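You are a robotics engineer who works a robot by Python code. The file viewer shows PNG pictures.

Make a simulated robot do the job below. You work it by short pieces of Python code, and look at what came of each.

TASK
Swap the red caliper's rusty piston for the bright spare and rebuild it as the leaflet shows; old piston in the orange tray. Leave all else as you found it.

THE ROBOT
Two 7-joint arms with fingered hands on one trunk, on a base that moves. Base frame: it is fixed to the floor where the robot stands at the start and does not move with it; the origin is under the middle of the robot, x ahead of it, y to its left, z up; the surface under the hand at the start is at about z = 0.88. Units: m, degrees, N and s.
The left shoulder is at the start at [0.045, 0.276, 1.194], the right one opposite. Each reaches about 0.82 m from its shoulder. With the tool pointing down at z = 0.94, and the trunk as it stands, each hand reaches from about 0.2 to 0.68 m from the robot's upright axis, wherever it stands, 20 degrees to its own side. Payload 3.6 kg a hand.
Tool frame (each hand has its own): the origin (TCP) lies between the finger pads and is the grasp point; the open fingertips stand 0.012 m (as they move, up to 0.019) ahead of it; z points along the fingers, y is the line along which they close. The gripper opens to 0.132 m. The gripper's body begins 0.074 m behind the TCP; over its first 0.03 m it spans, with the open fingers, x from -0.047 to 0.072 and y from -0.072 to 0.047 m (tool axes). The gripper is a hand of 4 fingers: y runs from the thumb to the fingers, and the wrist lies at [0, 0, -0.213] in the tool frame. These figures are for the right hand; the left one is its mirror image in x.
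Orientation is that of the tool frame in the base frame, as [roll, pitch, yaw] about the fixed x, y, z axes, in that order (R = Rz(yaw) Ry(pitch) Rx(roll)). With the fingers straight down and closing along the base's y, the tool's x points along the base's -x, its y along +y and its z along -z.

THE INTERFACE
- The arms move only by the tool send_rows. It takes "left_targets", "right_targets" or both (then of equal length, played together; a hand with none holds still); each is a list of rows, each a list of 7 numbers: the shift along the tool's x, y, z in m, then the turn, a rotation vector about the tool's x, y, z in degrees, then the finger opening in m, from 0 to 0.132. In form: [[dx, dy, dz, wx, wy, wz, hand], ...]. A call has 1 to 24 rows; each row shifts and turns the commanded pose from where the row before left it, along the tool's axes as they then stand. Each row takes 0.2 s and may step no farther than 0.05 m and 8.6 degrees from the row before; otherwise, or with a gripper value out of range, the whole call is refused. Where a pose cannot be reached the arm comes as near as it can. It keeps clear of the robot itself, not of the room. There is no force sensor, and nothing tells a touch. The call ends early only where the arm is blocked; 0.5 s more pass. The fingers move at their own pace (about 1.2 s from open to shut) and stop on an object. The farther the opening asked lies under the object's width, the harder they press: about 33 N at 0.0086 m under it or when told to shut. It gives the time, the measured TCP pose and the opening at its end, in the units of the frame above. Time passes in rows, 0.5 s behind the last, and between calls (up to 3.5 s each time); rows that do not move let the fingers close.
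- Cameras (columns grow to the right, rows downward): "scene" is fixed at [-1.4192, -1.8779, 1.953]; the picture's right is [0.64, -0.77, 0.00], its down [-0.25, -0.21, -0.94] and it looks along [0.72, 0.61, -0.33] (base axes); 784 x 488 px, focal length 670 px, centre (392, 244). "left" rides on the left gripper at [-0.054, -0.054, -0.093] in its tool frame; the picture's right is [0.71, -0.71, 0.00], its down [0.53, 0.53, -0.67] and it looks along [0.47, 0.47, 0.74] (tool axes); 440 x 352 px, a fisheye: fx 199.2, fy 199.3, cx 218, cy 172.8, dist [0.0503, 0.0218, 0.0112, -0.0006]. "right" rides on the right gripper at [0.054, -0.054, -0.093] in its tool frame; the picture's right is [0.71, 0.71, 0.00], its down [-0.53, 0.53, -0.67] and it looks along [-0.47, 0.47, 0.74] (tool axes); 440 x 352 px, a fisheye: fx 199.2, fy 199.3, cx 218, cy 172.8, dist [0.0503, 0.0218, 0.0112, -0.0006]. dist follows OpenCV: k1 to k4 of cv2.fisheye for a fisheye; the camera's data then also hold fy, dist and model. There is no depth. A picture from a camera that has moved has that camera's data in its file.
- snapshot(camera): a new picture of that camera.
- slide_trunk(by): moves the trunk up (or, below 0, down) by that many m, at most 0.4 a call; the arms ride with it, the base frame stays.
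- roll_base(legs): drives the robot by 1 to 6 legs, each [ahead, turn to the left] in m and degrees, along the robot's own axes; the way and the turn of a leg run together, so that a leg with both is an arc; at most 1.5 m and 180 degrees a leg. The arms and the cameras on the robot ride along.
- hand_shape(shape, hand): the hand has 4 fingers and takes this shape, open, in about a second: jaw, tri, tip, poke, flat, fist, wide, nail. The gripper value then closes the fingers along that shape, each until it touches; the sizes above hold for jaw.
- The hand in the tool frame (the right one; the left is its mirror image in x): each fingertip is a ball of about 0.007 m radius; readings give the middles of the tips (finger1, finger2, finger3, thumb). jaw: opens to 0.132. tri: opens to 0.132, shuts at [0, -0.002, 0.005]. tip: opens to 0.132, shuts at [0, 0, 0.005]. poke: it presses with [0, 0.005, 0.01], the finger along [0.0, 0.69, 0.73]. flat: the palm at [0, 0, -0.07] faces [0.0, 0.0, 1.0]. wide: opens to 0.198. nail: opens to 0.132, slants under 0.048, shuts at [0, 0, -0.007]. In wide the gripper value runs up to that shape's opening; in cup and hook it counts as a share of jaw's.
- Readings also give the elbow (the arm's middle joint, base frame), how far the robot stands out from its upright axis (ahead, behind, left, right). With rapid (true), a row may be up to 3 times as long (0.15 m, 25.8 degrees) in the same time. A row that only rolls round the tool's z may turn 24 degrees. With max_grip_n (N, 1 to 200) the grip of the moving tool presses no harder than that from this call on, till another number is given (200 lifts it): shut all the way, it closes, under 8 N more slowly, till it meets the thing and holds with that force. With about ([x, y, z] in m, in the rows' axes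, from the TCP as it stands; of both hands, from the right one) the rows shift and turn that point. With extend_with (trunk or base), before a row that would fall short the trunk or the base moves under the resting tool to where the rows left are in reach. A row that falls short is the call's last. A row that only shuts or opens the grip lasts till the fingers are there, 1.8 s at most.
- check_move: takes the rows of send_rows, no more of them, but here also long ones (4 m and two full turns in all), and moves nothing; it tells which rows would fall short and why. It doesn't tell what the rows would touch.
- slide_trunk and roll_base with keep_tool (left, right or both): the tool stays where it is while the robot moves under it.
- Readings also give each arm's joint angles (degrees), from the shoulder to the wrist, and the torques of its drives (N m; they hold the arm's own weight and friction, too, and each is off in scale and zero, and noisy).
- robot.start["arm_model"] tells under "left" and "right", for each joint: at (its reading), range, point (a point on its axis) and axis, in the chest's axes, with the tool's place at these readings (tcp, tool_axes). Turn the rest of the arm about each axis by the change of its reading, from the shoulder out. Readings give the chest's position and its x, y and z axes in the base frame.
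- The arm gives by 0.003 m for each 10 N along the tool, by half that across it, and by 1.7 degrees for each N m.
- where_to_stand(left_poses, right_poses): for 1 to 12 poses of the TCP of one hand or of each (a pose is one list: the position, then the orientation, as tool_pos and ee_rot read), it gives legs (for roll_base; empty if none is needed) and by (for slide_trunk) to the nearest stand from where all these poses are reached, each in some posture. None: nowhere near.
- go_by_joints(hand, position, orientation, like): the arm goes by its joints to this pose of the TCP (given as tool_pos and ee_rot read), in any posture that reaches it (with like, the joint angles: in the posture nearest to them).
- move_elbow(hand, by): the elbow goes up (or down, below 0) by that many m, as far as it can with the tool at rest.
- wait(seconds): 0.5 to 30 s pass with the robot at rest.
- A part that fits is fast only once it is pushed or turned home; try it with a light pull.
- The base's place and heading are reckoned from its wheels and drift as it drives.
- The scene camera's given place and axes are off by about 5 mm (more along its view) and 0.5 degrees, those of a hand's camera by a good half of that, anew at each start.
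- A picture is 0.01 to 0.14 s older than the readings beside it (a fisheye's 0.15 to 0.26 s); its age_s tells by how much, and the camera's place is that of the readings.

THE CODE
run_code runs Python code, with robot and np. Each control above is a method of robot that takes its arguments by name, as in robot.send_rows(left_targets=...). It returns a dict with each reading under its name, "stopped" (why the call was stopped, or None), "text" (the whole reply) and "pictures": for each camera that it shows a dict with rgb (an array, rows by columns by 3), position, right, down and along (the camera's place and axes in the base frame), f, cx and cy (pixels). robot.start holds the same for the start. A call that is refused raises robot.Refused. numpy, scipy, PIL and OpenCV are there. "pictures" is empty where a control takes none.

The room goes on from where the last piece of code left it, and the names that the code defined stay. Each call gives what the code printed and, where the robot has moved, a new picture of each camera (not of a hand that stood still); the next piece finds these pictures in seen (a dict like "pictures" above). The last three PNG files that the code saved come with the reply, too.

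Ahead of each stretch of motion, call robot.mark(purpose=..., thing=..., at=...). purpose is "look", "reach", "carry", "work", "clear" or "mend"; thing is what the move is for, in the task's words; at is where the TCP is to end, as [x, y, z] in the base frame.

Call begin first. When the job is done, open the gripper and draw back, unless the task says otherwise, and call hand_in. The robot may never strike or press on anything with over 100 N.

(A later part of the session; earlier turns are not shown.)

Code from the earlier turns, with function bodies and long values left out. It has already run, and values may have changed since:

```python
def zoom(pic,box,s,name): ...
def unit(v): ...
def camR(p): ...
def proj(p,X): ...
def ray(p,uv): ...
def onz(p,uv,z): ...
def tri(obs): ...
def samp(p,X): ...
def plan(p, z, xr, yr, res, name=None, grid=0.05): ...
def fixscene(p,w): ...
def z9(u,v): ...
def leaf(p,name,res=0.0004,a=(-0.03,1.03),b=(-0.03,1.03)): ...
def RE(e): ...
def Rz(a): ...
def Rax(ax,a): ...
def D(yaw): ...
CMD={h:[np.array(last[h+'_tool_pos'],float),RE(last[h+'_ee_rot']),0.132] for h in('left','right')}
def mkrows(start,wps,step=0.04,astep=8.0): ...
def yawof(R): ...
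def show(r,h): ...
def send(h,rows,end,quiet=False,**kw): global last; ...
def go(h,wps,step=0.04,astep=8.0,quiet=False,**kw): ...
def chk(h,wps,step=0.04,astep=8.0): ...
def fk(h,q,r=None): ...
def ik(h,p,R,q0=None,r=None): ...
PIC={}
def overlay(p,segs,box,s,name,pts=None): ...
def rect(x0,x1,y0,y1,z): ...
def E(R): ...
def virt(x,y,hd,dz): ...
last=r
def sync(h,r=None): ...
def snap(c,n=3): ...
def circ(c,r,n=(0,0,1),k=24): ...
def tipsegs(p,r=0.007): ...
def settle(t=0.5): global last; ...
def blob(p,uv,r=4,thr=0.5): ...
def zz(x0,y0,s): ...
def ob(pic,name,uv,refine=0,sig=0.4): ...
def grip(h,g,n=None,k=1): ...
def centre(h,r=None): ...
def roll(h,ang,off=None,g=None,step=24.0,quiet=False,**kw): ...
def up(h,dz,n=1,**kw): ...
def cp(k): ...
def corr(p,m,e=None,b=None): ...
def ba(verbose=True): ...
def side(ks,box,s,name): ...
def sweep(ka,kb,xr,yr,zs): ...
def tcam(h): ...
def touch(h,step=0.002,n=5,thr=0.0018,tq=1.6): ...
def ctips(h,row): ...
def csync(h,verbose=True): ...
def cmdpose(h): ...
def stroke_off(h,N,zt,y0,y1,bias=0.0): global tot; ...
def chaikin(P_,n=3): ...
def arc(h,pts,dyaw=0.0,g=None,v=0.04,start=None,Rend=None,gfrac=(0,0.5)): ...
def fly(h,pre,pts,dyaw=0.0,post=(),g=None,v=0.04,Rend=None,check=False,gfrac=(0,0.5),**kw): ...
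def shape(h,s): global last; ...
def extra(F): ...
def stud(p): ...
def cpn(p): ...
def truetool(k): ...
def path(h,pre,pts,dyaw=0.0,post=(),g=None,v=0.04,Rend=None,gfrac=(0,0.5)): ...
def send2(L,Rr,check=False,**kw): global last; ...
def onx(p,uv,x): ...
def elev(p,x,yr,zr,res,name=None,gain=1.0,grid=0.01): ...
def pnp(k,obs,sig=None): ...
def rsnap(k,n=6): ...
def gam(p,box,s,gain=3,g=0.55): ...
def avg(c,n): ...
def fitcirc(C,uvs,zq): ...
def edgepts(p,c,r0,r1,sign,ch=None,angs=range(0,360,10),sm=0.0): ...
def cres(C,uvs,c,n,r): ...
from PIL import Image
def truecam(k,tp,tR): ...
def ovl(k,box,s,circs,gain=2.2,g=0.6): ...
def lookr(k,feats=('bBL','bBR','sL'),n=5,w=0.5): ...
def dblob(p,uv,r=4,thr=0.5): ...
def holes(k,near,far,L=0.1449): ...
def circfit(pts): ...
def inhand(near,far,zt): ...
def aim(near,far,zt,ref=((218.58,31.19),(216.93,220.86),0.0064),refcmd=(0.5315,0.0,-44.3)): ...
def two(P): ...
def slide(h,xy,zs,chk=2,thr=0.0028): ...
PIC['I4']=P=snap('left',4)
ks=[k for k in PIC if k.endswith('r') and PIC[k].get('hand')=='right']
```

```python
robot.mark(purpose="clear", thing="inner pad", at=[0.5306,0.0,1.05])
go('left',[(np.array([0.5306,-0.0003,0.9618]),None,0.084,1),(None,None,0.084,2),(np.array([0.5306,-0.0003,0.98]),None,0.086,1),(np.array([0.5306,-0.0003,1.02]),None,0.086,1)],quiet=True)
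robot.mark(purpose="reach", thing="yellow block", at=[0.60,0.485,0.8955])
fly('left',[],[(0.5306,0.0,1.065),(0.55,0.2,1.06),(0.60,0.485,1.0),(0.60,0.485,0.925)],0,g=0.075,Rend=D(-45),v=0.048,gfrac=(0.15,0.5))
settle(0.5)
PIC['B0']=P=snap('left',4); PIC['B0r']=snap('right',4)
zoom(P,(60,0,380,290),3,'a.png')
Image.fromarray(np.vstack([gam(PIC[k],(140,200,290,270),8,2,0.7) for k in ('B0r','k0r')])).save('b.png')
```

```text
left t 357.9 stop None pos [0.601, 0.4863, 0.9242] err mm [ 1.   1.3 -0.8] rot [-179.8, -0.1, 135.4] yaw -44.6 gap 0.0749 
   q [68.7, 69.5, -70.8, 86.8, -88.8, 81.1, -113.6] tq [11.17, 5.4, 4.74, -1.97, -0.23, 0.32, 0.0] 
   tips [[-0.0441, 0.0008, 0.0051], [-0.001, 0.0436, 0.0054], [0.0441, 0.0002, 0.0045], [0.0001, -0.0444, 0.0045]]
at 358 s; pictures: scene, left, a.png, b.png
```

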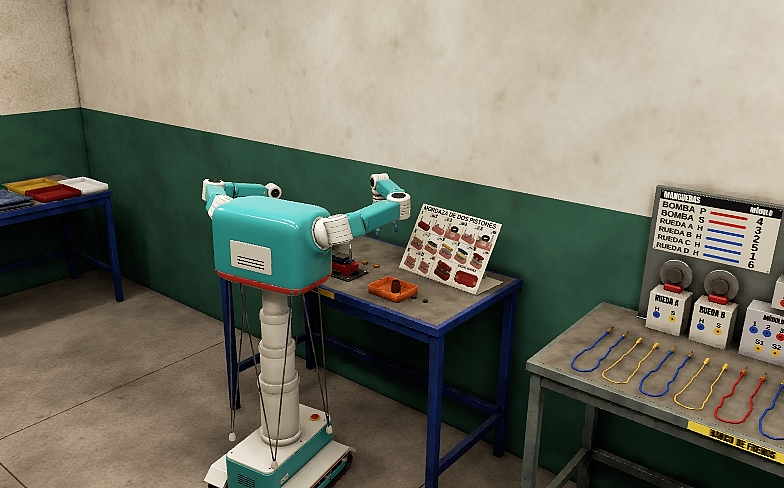

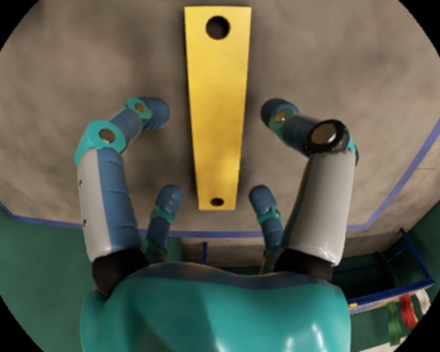

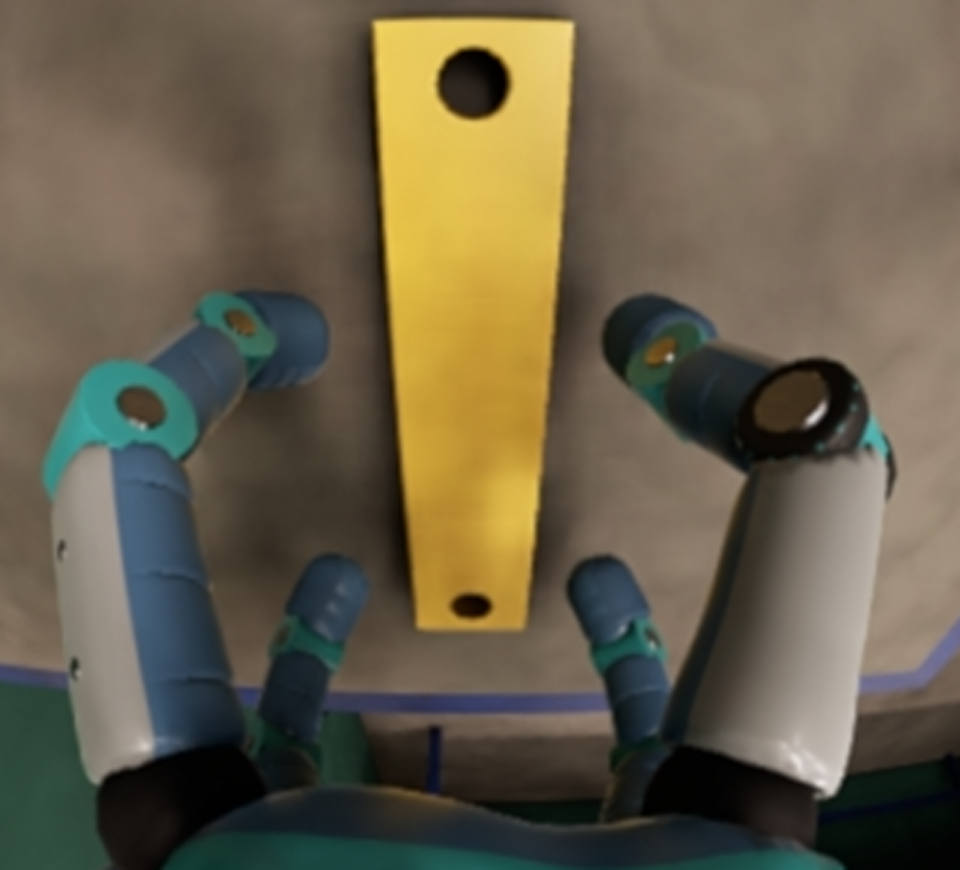

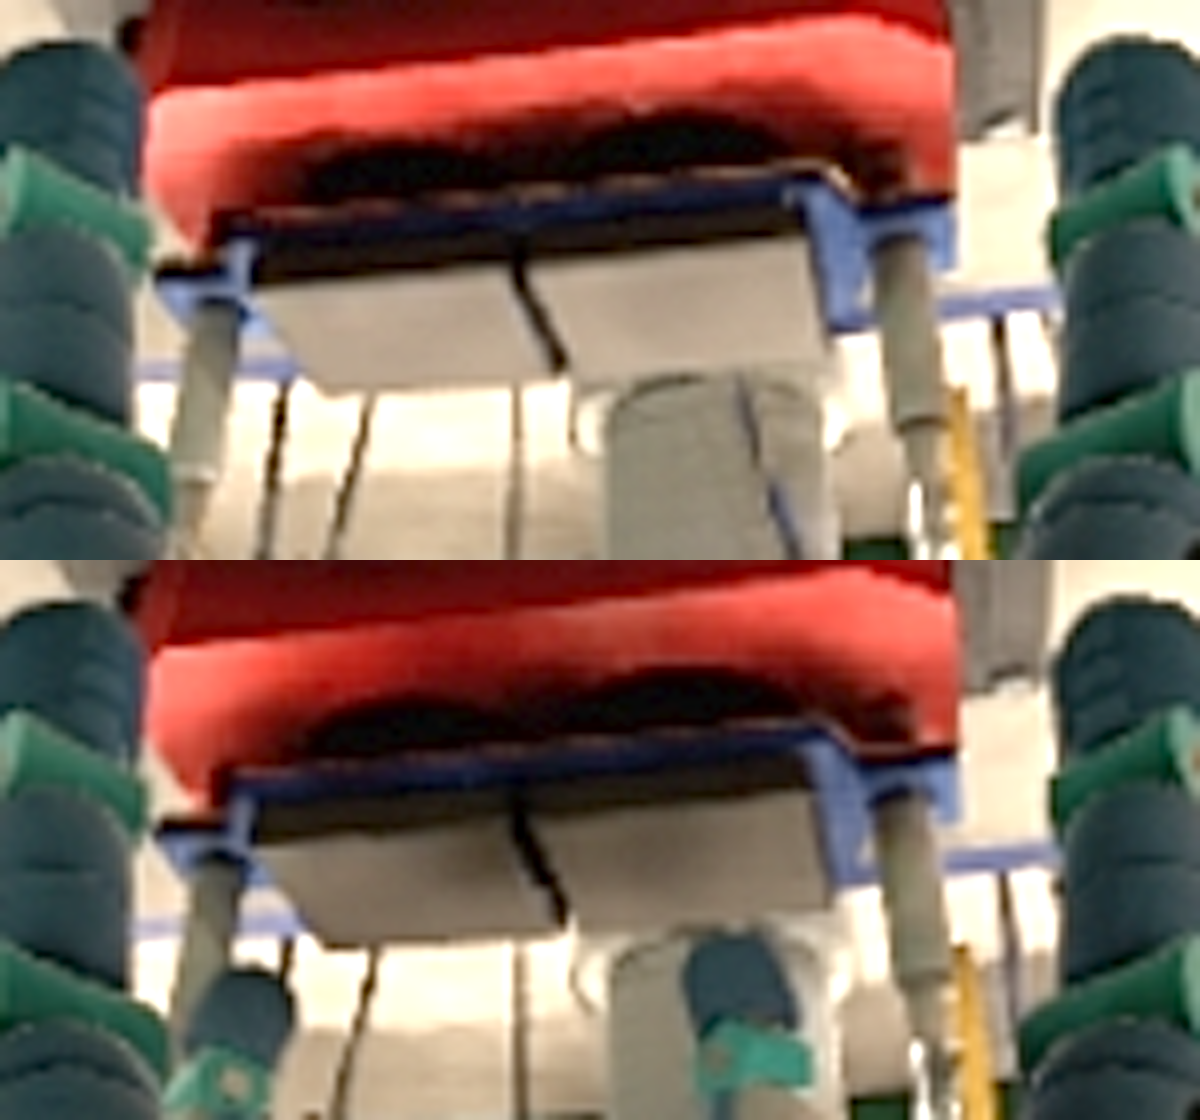

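```python
C=cp('B0')
a=onz(C,(60+473/3-0.5,83/3-0.5),0.8945); b=onz(C,(60+471/3-0.5,605/3-0.5),0.8945)
m=(a+b)/2; yb=np.degrees(np.arctan2(a[0]-b[0],b[1]-a[1])); print(a,b,m,yb)
e=np.array(last['left_tool_pos'])-CMD['left'][0]
xy=m[:2]-e[:2]*0.5; print(xy)
go('left',[(np.r_[xy,0.908],None,0.070,1),(np.r_[xy,0.8955],None,0.066,1)],quiet=True)
grip('left',0.0,20)
robot.mark(purpose="carry", thing="yellow block", at=[0.531,0.0,0.978])
go('left',[(np.r_[xy,0.903],None,None,1),(np.r_[xy,0.925],None,None,1)])
PIC['B1']=P=snap('left',4); two(P)
```

```text
[0.6002344 0.4112736 0.8945   ] [0.60049857 0.55700224 0.8945    ] [0.60036649 0.48413792 0.8945    ] -0.10386354296186126
[0.59996649 0.48343792]
left t 360.4 stop None pos [0.6008, 0.4856, 0.8956] err mm [0.8 2.2 0.1] rot [-179.8, -0.1, 135.4] yaw -44.6 gap 0.0499 
   q [66.2, 68.1, -71.6, 86.0, -90.6, 78.3, -113.5] tq [11.15, 4.83, 4.9, -2.16, -0.17, 0.32, -0.06] 
   tips [[-0.0305, 0.0001, 0.0046], [-0.0004, 0.0315, 0.0048], [0.0299, 0.0003, 0.0054], [0.0001, -0.0293, 0.0049]]
left t 361.4 stop None pos [0.5995, 0.4832, 0.925] err mm [-0.5 -0.2  0. ] rot [-179.8, 0.0, 135.1] yaw -44.9 gap 0.0499 
   q [70.0, 70.1, -72.6, 87.7, -88.0, 80.4, -113.2] tq [11.76, 4.57, 4.85, -2.24, -0.24, 0.41, -0.03] 
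   tips [[-0.0305, 0.0001, 0.0046], [-0.0002, 0.0302, 0.0046], [0.0299, 0.0003, 0.0054], [0.0001, -0.0293, 0.0049]]
at 361 s; pictures: scene, left, a.png
```

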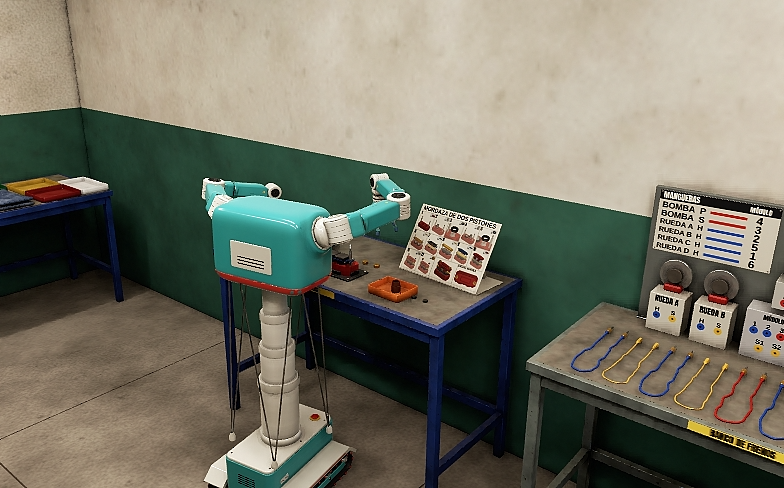

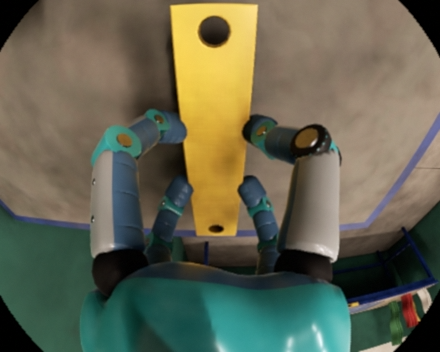

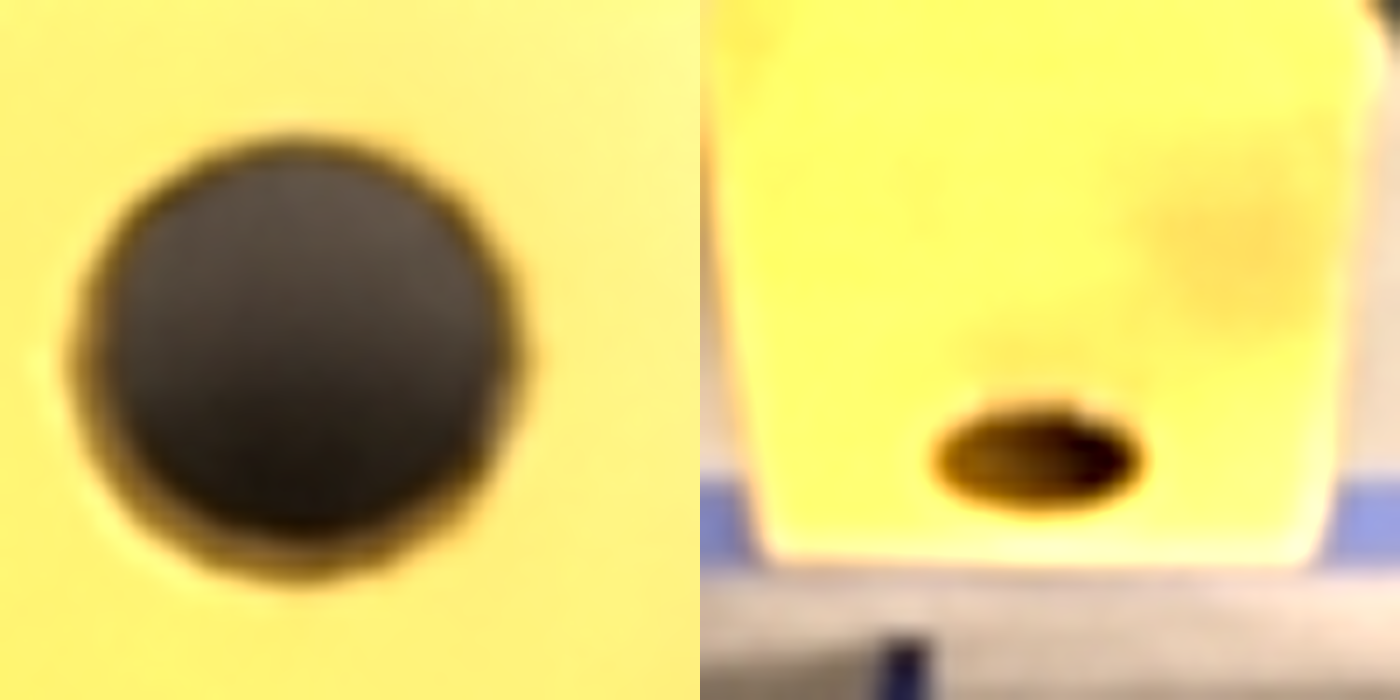

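```python
pa,ya=aim((193+300/14-0.5,6+360/14-0.5),(192+338/14-0.5,196+459/14-0.5),0.001)
fly('left',[],[(0.60,0.483,1.02),(0.555,0.22,1.07),(pa[0],0.03,1.07),(pa[0],pa[1],1.055)],0,post=[(np.array([pa[0],pa[1],1.042]),None,None,1)],Rend=D(ya+0.2),v=0.042)
settle(0.5)
PIC['B2']=P=snap('left',4); two(P)
```

```text
len 0.1492 cmd [5.299e-01 2.000e-04] yaw -44.65
left t 365.5 stop None pos [0.5324, -0.0002, 1.0425] err mm [ 2.5 -0.4  0.5] rot [-179.9, 0.1, 135.4] yaw -44.6 gap 0.0496 
   q [101.3, 15.2, -71.1, 90.5, -80.9, 91.0, -48.9] tq [11.18, 3.9, 5.02, -2.54, -0.22, 0.21, -0.02] 
   tips [[-0.0298, -0.0004, 0.0053], [-0.0002, 0.0302, 0.0046], [0.0299, 0.0003, 0.0054], [0.0001, -0.0293, 0.0049]]
at 366 s; pictures: scene, left, a.png
```

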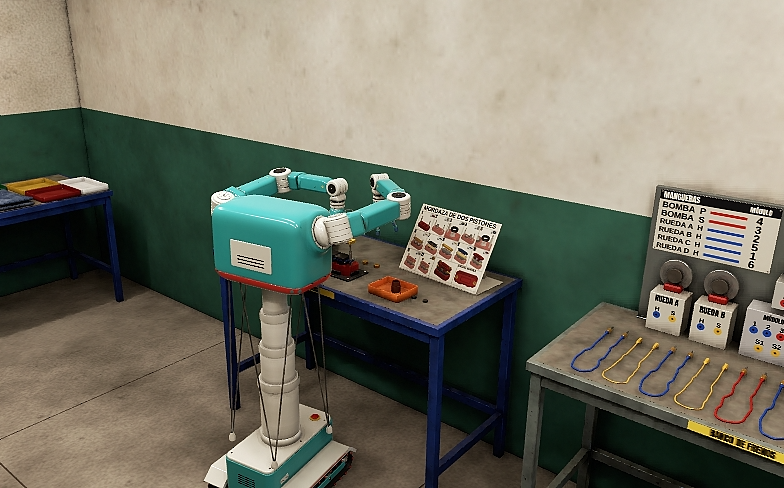

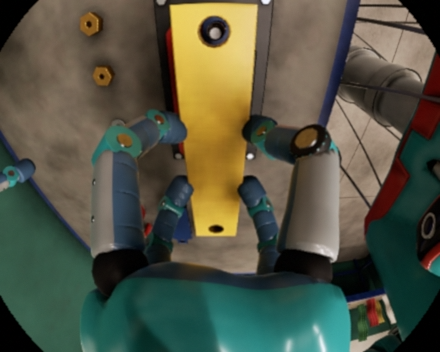

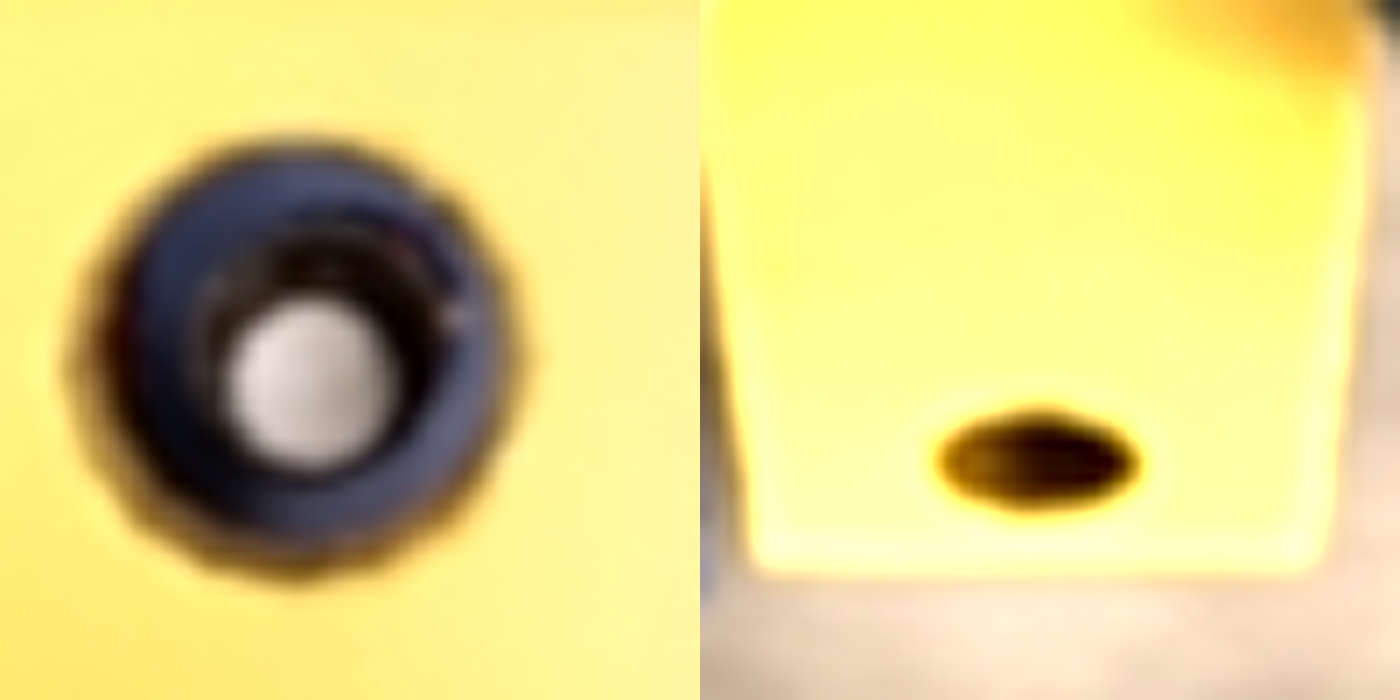

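```python
go('left',[(np.array([0.5299,0.0007,1.033]),D(-44.45),None,1),(np.array([0.5299,0.0007,1.020]),None,None,1),(np.array([0.5299,0.0007,1.0095]),None,None,1)])
settle(0.5)
PIC['B3']=P=snap('left',4)
def two(P,g2=1.3): Image.fromarray(np.hstack([gam(P,(193,6,243,56),14,1.2,0.9),gam(P,(192,204,242,254),14,g2,0.8)])).save('a.png')
two(P)
```

```text
left t 367.1 stop None pos [0.532, -0.0003, 1.0098] err mm [ 2.1 -1.   0.3] rot [-179.8, 0.0, 135.4] yaw -44.6 gap 0.0496 
   q [98.4, 14.5, -73.8, 91.7, -83.9, 88.3, -48.2] tq [11.6, 2.86, 4.99, -2.44, -0.18, 0.3, -0.05] 
   tips [[-0.0298, -0.0004, 0.0053], [-0.0002, 0.0302, 0.0046], [0.0299, 0.0003, 0.0054], [0.0001, -0.0293, 0.0049]]
at 368 s; pictures: scene, left, a.png
```

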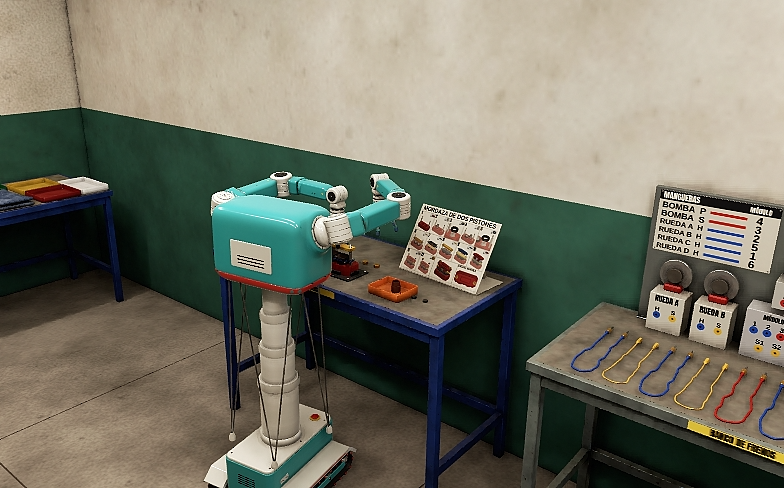

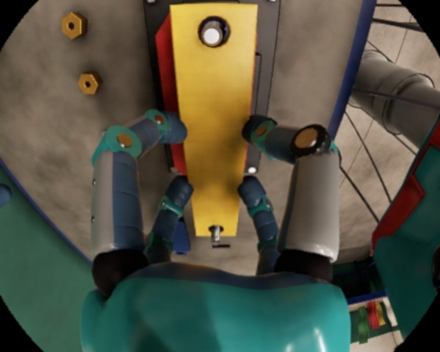

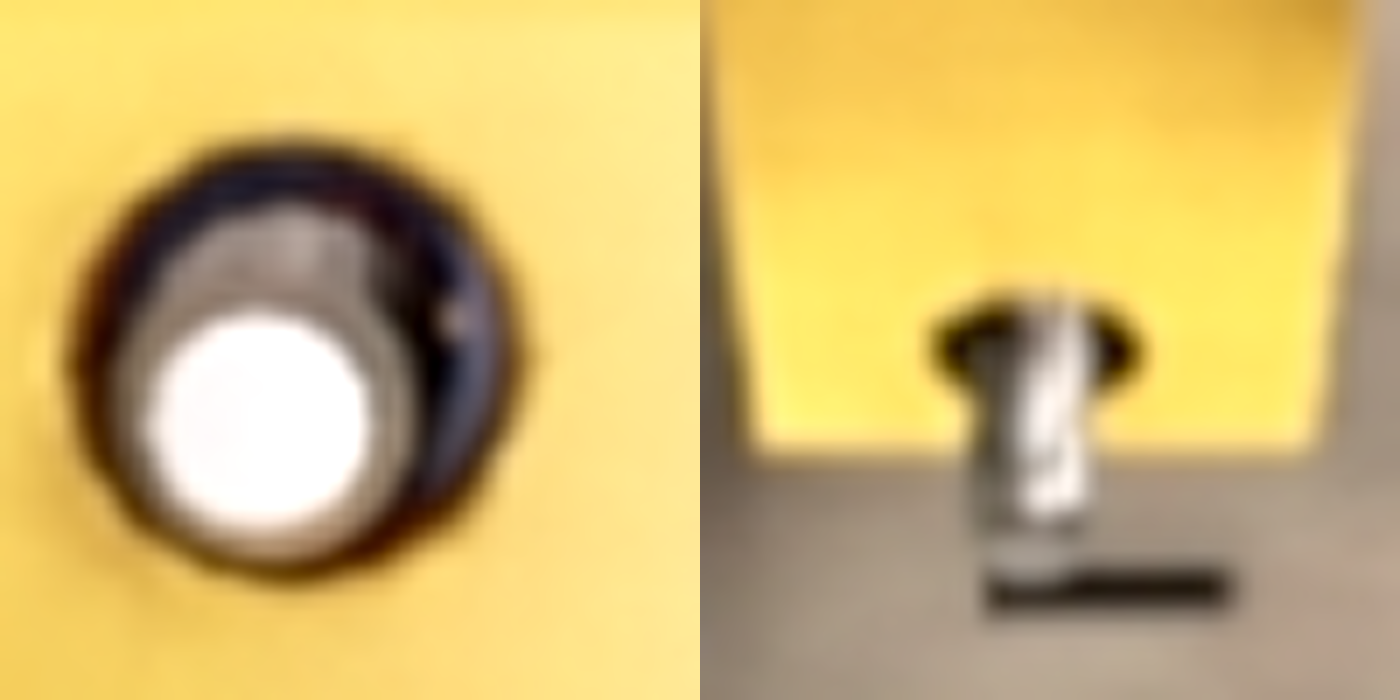

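```python
slide('left',(0.5303,0.0010),[1.004,0.998,0.988,0.980,0.9755])
settle(0.5)
PIC['B4']=P=snap('left',4); PIC['B4r']=snap('right',4)
Image.fromarray(np.vstack([gam(PIC[k],(140,200,290,270),8,2,0.7) for k in ('B4r','j1r')])).save('b.png')
```

```text
left t 368.5 stop None pos [0.5324, 0.0022, 0.9999] err mm [2.1 1.2 1.9] rot [-179.9, -0.1, 135.6] yaw -44.4 gap 0.0492 
   q [97.5, 14.4, -74.8, 92.0, -84.9, 87.5, -48.2] tq [11.33, 2.73, 5.1, -2.25, -0.2, 0.26, -0.07] 
   tips [[-0.0298, -0.0004, 0.0053], [-0.0002, 0.0302, 0.0046], [0.0299, 0.0003, 0.0054], [0.0001, -0.0293, 0.0049]]
left t 369.6 stop None pos [0.532, 0.0011, 0.9758] err mm [1.7 0.1 0.3] rot [-179.9, 0.0, 135.3] yaw -44.7 gap 0.0493 
   q [95.6, 13.5, -76.7, 91.8, -87.0, 85.7, -48.1] tq [11.41, 2.62, 5.06, -2.25, -0.22, 0.25, -0.05] 
   tips [[-0.0298, -0.0004, 0.0053], [-0.0002, 0.0302, 0.0046], [0.0299, 0.0003, 0.0054], [0.0001, -0.0293, 0.0049]]
at 370 s; pictures: scene, left, b.png
```

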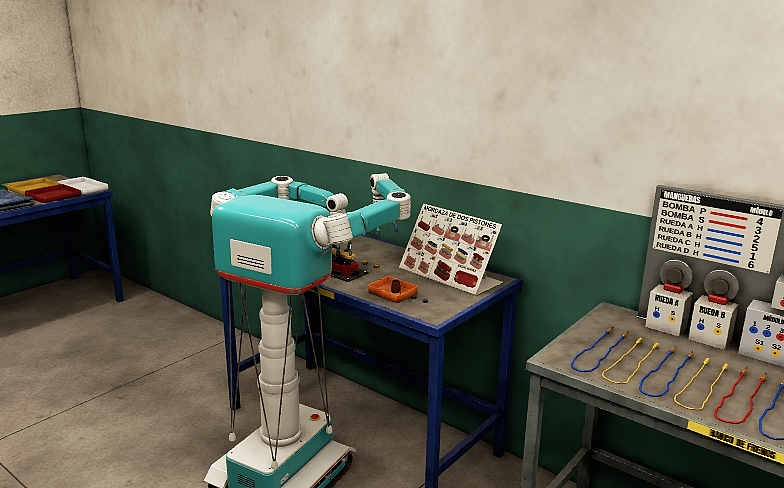

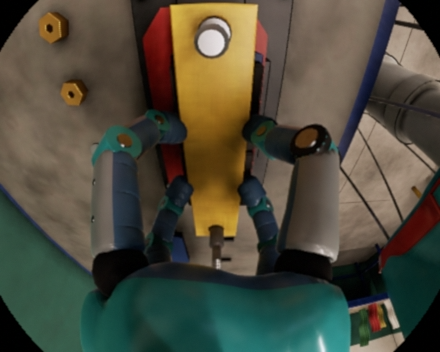

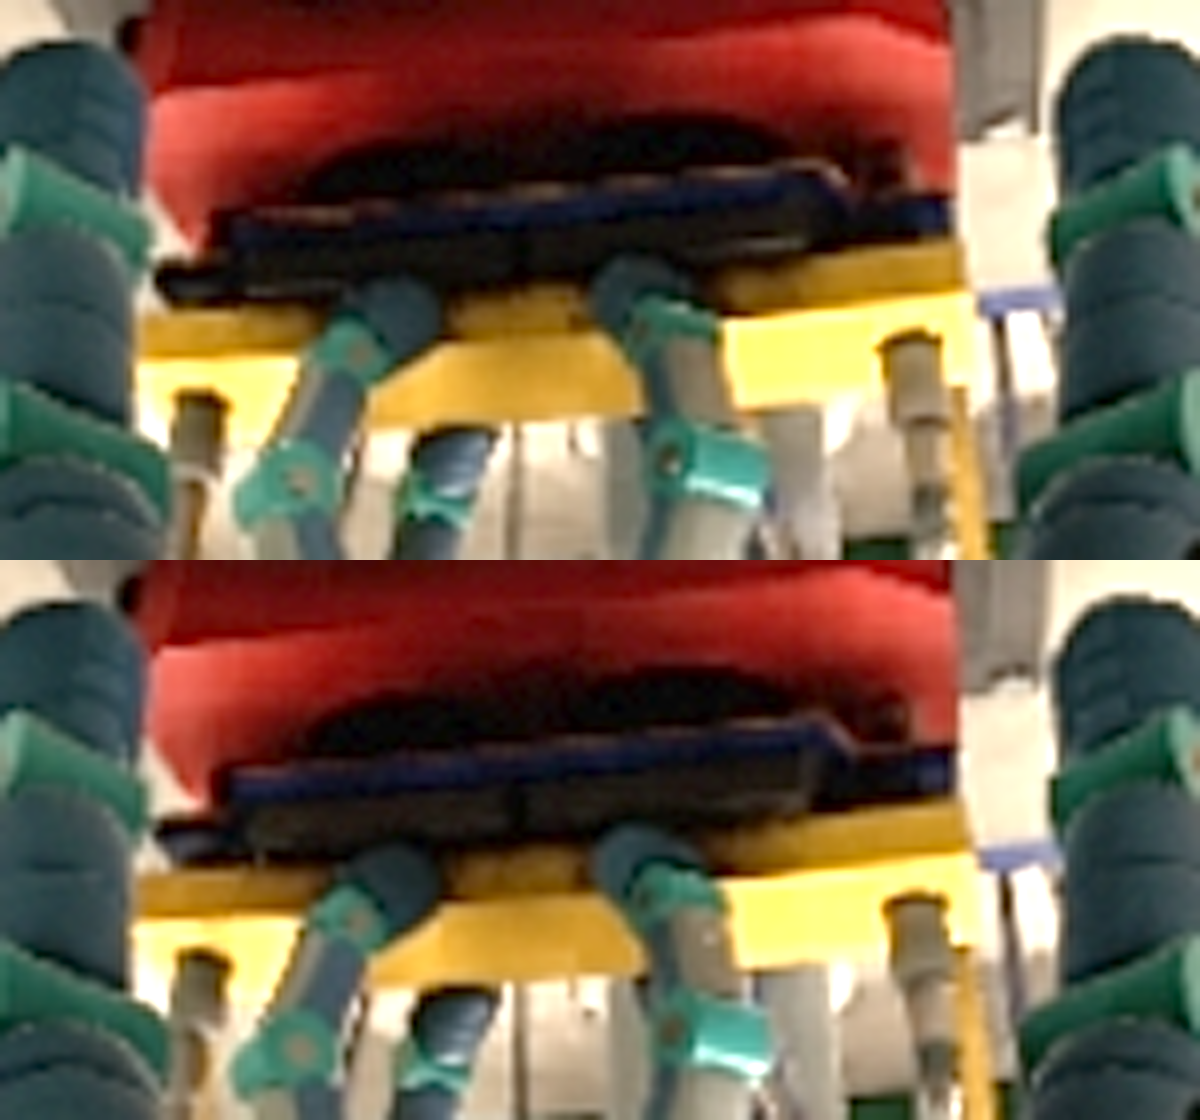

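```python
go('left',[(np.array([0.5305,0.0010,0.9725]),None,None,1)])
zc=last['left_tool_pos'][2]
robot.mark(purpose="clear", thing="yellow block", at=[0.5306,0.001,1.05])
go('left',[(np.array([0.5305,0.001,max(zc,0.975)]),None,0.068,1),(None,None,0.068,2),(np.array([0.5305,0.001,0.992]),None,0.076,1),(np.array([0.5305,0.001,1.025]),None,0.086,1)],quiet=True)
robot.mark(purpose="reach", thing="outer pad", at=[0.615,0.29,0.899])
fly('left',[],[(0.5305,0.001,1.065),(0.57,0.14,1.06),(0.615,0.29,1.0),(0.615,0.29,0.928)],0,g=0.093,Rend=D(-45),v=0.045,gfrac=(0,0.3))
settle(0.5)
PIC['O0']=P=snap('left',4); PIC['O0r']=snap('right',4)
zoom(P,(60,0,380,290),3,'a.png')
Image.fromarray(np.vstack([gam(PIC[k],(140,200,290,270),8,2,0.7) for k in ('O0r','j0r')])).save('b.png')
```

```text
left t 370.8 stop None pos [0.5319, 0.0011, 0.9754] err mm [1.4 0.1 2.9] rot [-179.8, 0.1, 135.4] yaw -44.6 gap 0.0495 
   q [95.5, 13.6, -76.8, 92.0, -87.2, 85.5, -48.0] tq [10.42, 2.48, 3.72, -2.11, -0.12, 0.32, -0.05] 
   tips [[-0.0298, -0.0004, 0.0053], [-0.0002, 0.0302, 0.0046], [0.0299, 0.0003, 0.0054], [0.0001, -0.0293, 0.0049]]
left t 375.1 stop None pos [0.6143, 0.2892, 0.9268] err mm [-0.7 -0.8 -1.2] rot [-179.8, -0.1, 134.9] yaw -45.1 gap 0.0912 
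   q [77.8, 50.4, -75.5, 95.2, -91.7, 83.0, -85.2] tq [12.6, 2.93, 4.87, -1.52, -0.2, 0.26, -0.02] 
   tips [[-0.0528, 0.0004, 0.0051], [0.0, 0.0526, 0.0051], [0.0533, 0.0002, 0.0045], [0.0002, -0.0523, 0.005]]
at 376 s; pictures: scene, left, a.png, b.png
```

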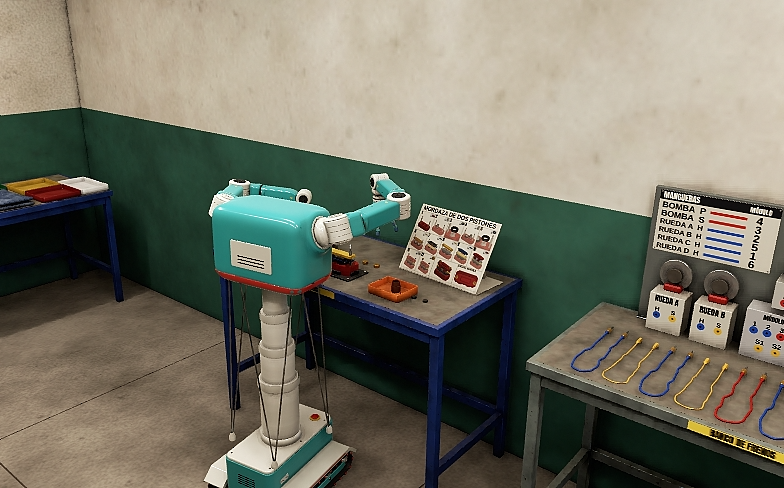

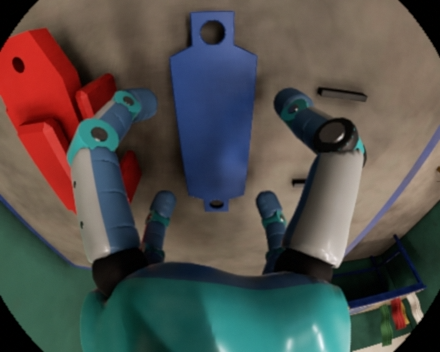

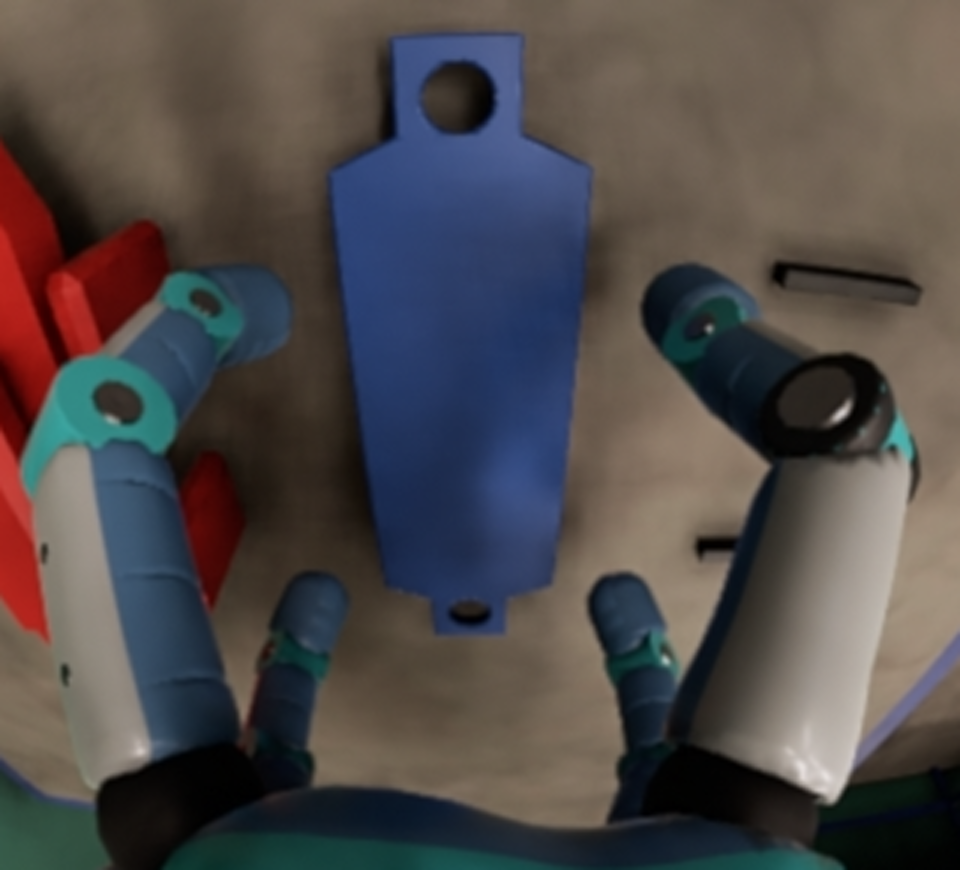

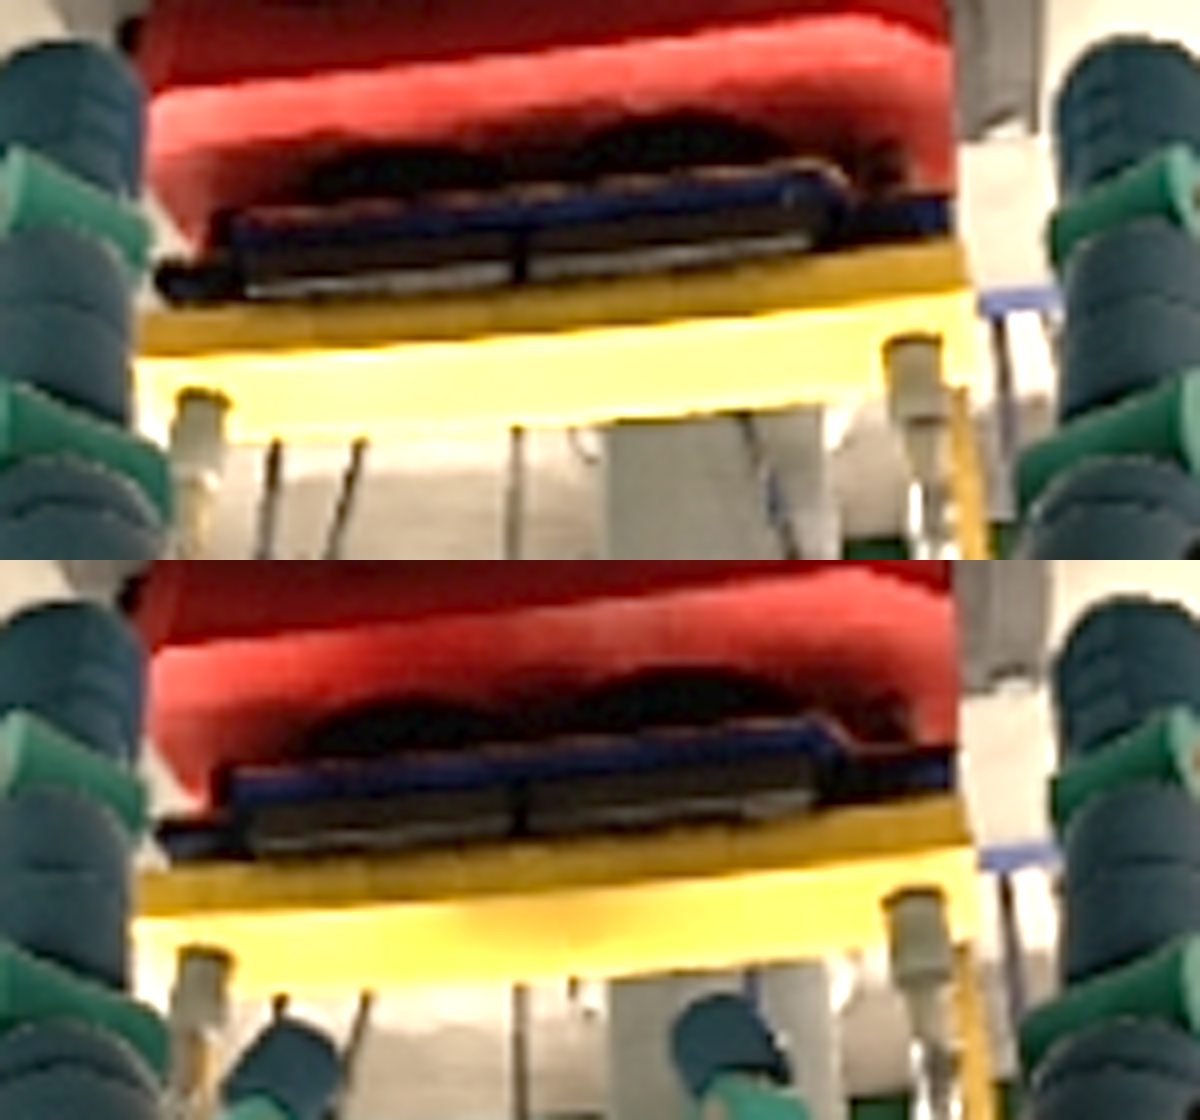

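```python
C=cp('O0')
a=onz(C,(60+458/3-0.5,97/3-0.5),0.8965); b=onz(C,(60+469/3-0.5,611/3-0.5),0.8965)
m=(a+b)/2; yb=np.degrees(np.arctan2(a[0]-b[0],b[1]-a[1])); print(a,b,m,yb)
xy=m[:2]+np.array([-0.0002,0.0003])
go('left',[(np.r_[xy,0.911],D(-45+yb),0.090,1),(np.r_[xy,0.8995],None,0.088,1)],quiet=True)
grip('left',0.0,20)
robot.mark(purpose="carry", thing="outer pad", at=[0.531,0.0,0.9935])
go('left',[(np.r_[xy,0.906],None,None,1),(np.r_[xy,0.928],None,None,1)])
PIC['O1']=P=snap('left',4); two(P,2)
```

```text
[0.61740211 0.21920719 0.8965    ] [0.61663666 0.36537538 0.8965    ] [0.61701939 0.29229128 0.8965    ] 0.3000426474601457
left t 378.3 stop None pos [0.6164, 0.2918, 0.8992] err mm [-0.4 -0.8 -0.3] rot [179.9, -0.1, 135.4] yaw -44.6 gap 0.0701 
   q [75.5, 49.3, -77.0, 94.2, -94.6, 80.6, -84.7] tq [14.41, 2.86, 5.79, -1.81, -0.06, 0.35, -0.02] 
   tips [[-0.0427, 0.0002, 0.0048], [-0.0006, 0.0414, 0.0048], [0.0425, 0.0002, 0.0044], [-0.0001, -0.0425, 0.0054]]
left t 379.8 stop None pos [0.6187, 0.294, 0.9258] err mm [ 1.9  1.4 -2.2] rot [180.0, -0.2, 135.5] yaw -44.5 gap 0.0701 
   q [77.7, 50.6, -75.5, 95.0, -92.2, 83.0, -85.0] tq [14.23, 3.95, 6.02, -1.59, -0.23, 0.23, -0.07] 
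   tips [[-0.0427, 0.0002, 0.0048], [-0.0006, 0.0414, 0.0048], [0.0425, 0.0002, 0.0044], [-0.0001, -0.0425, 0.0054]]
at 380 s; pictures: scene, left, a.png
```

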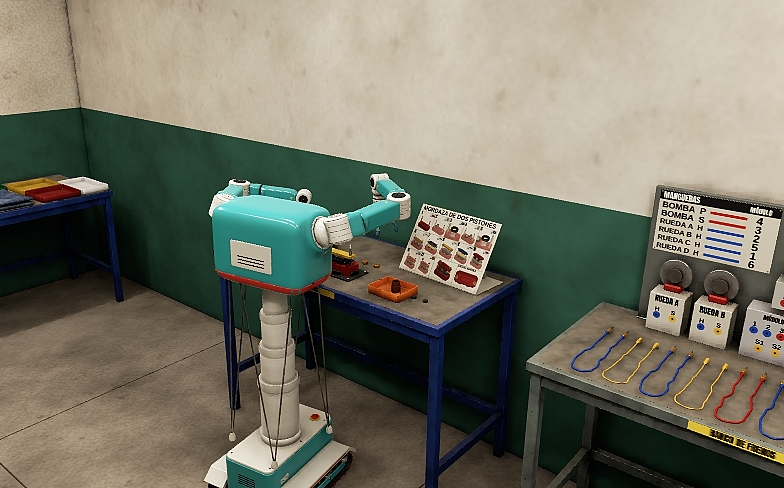

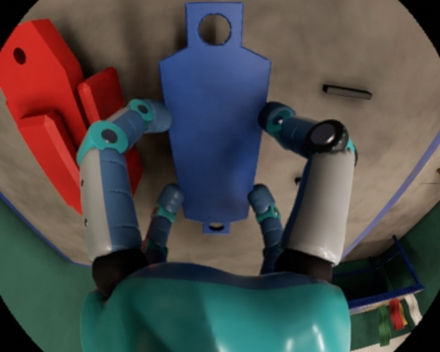

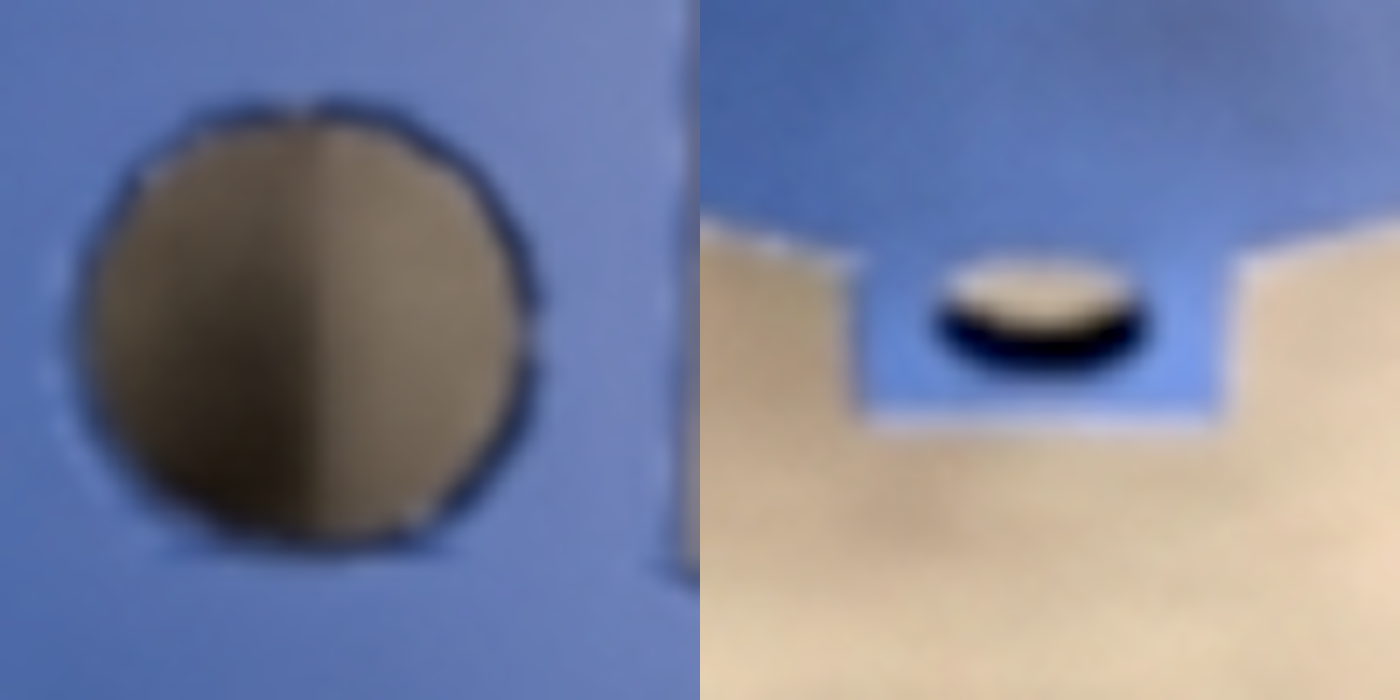

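```python
pa,ya=aim((193+305/14-0.5,6+330/14-0.5),(192+341/14-0.5,204+318/14-0.5),0.0012)
fly('left',[],[(0.617,0.292,1.025),(0.575,0.19,1.075),(pa[0],0.03,1.075),(pa[0],pa[1],1.055)],0,post=[(np.array([pa[0],pa[1],1.037]),None,None,1)],Rend=D(ya+0.2),v=0.038)
settle(0.5)
PIC['O2']=P=snap('left',4); two(P,2)
```

```text
len 0.1470 cmd [0.5301 0.0011] yaw -44.67
left t 383.4 stop None pos [0.5333, 0.001, 1.0374] err mm [ 3.2 -0.1  0.4] rot [180.0, -0.1, 135.5] yaw -44.5 gap 0.0704 
   q [101.8, 15.7, -72.6, 91.0, -80.5, 89.6, -49.1] tq [12.18, 3.54, 6.06, -2.81, -0.2, 0.27, -0.03] 
   tips [[-0.0408, -0.0006, 0.005], [-0.0006, 0.0414, 0.0048], [0.0425, 0.0002, 0.0044], [-0.0001, -0.0425, 0.0054]]
at 384 s; pictures: scene, left, a.png
```

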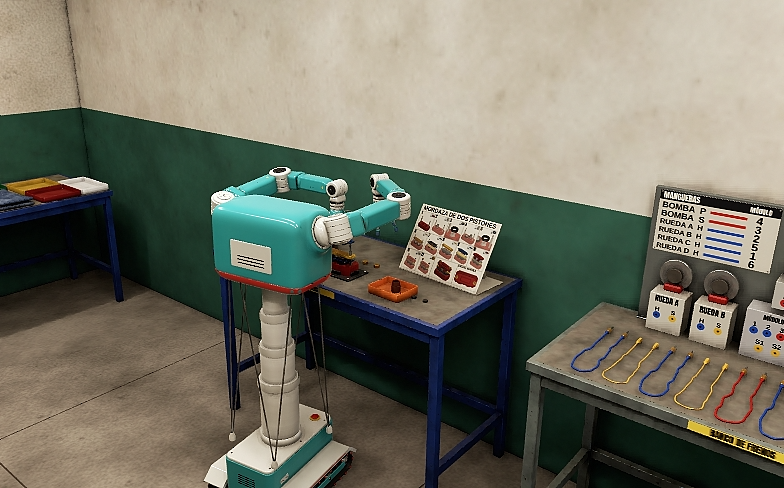

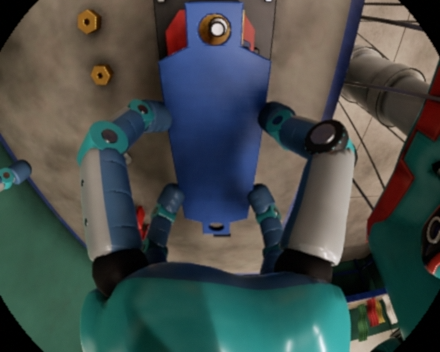

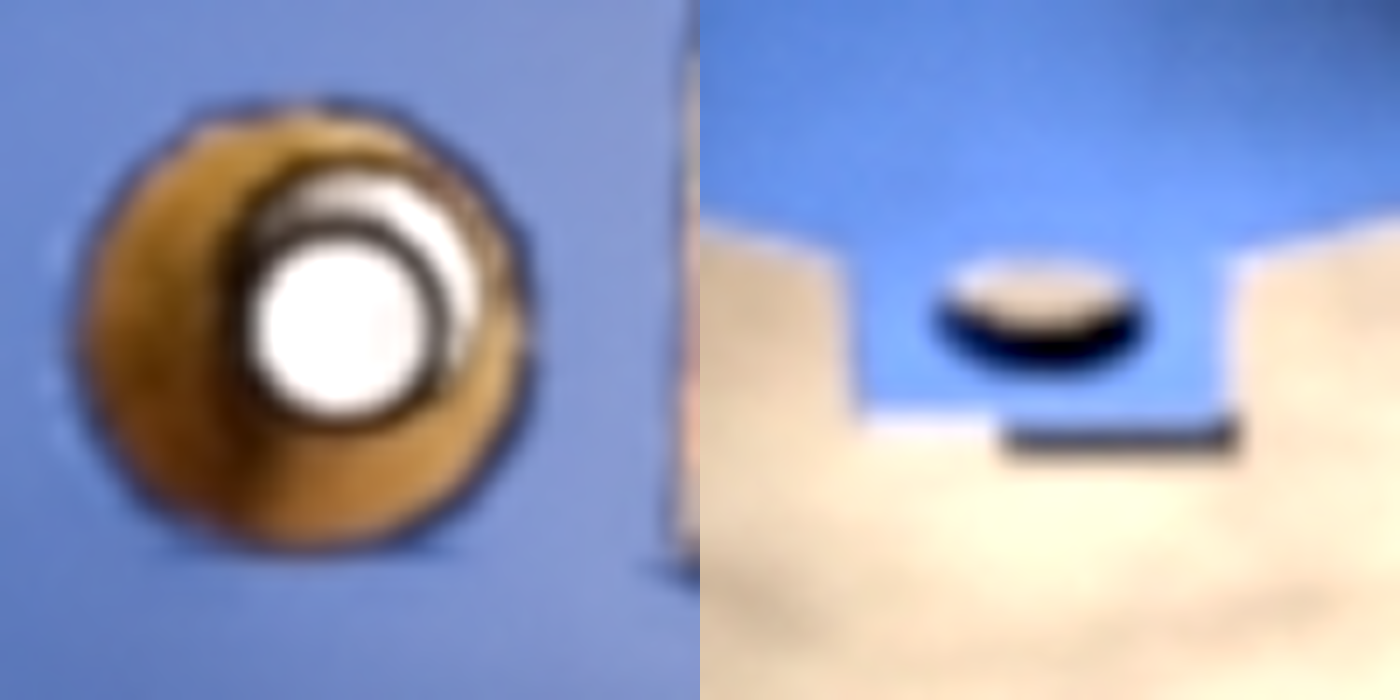

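```python
go('left',[(np.array([0.5296,0.0011,1.028]),None,None,1),(np.array([0.5296,0.0011,1.014]),None,None,1),(np.array([0.5296,0.0011,1.003]),None,None,1)])
settle(0.5)
PIC['O3']=P=snap('left',4); two(P,1.6)
```

```text
left t 384.9 stop None pos [0.5313, 0.0019, 1.0045] err mm [1.7 0.8 1.5] rot [179.9, -0.1, 135.5] yaw -44.5 gap 0.0704 
   q [98.9, 14.8, -75.4, 92.1, -83.6, 86.9, -48.1] tq [12.29, 4.05, 5.93, -2.95, -0.27, 0.22, -0.11] 
   tips [[-0.0408, -0.0006, 0.005], [-0.0006, 0.0414, 0.0048], [0.0425, 0.0002, 0.0044], [-0.0001, -0.0425, 0.0054]]
at 385 s; pictures: scene, left, a.png
```

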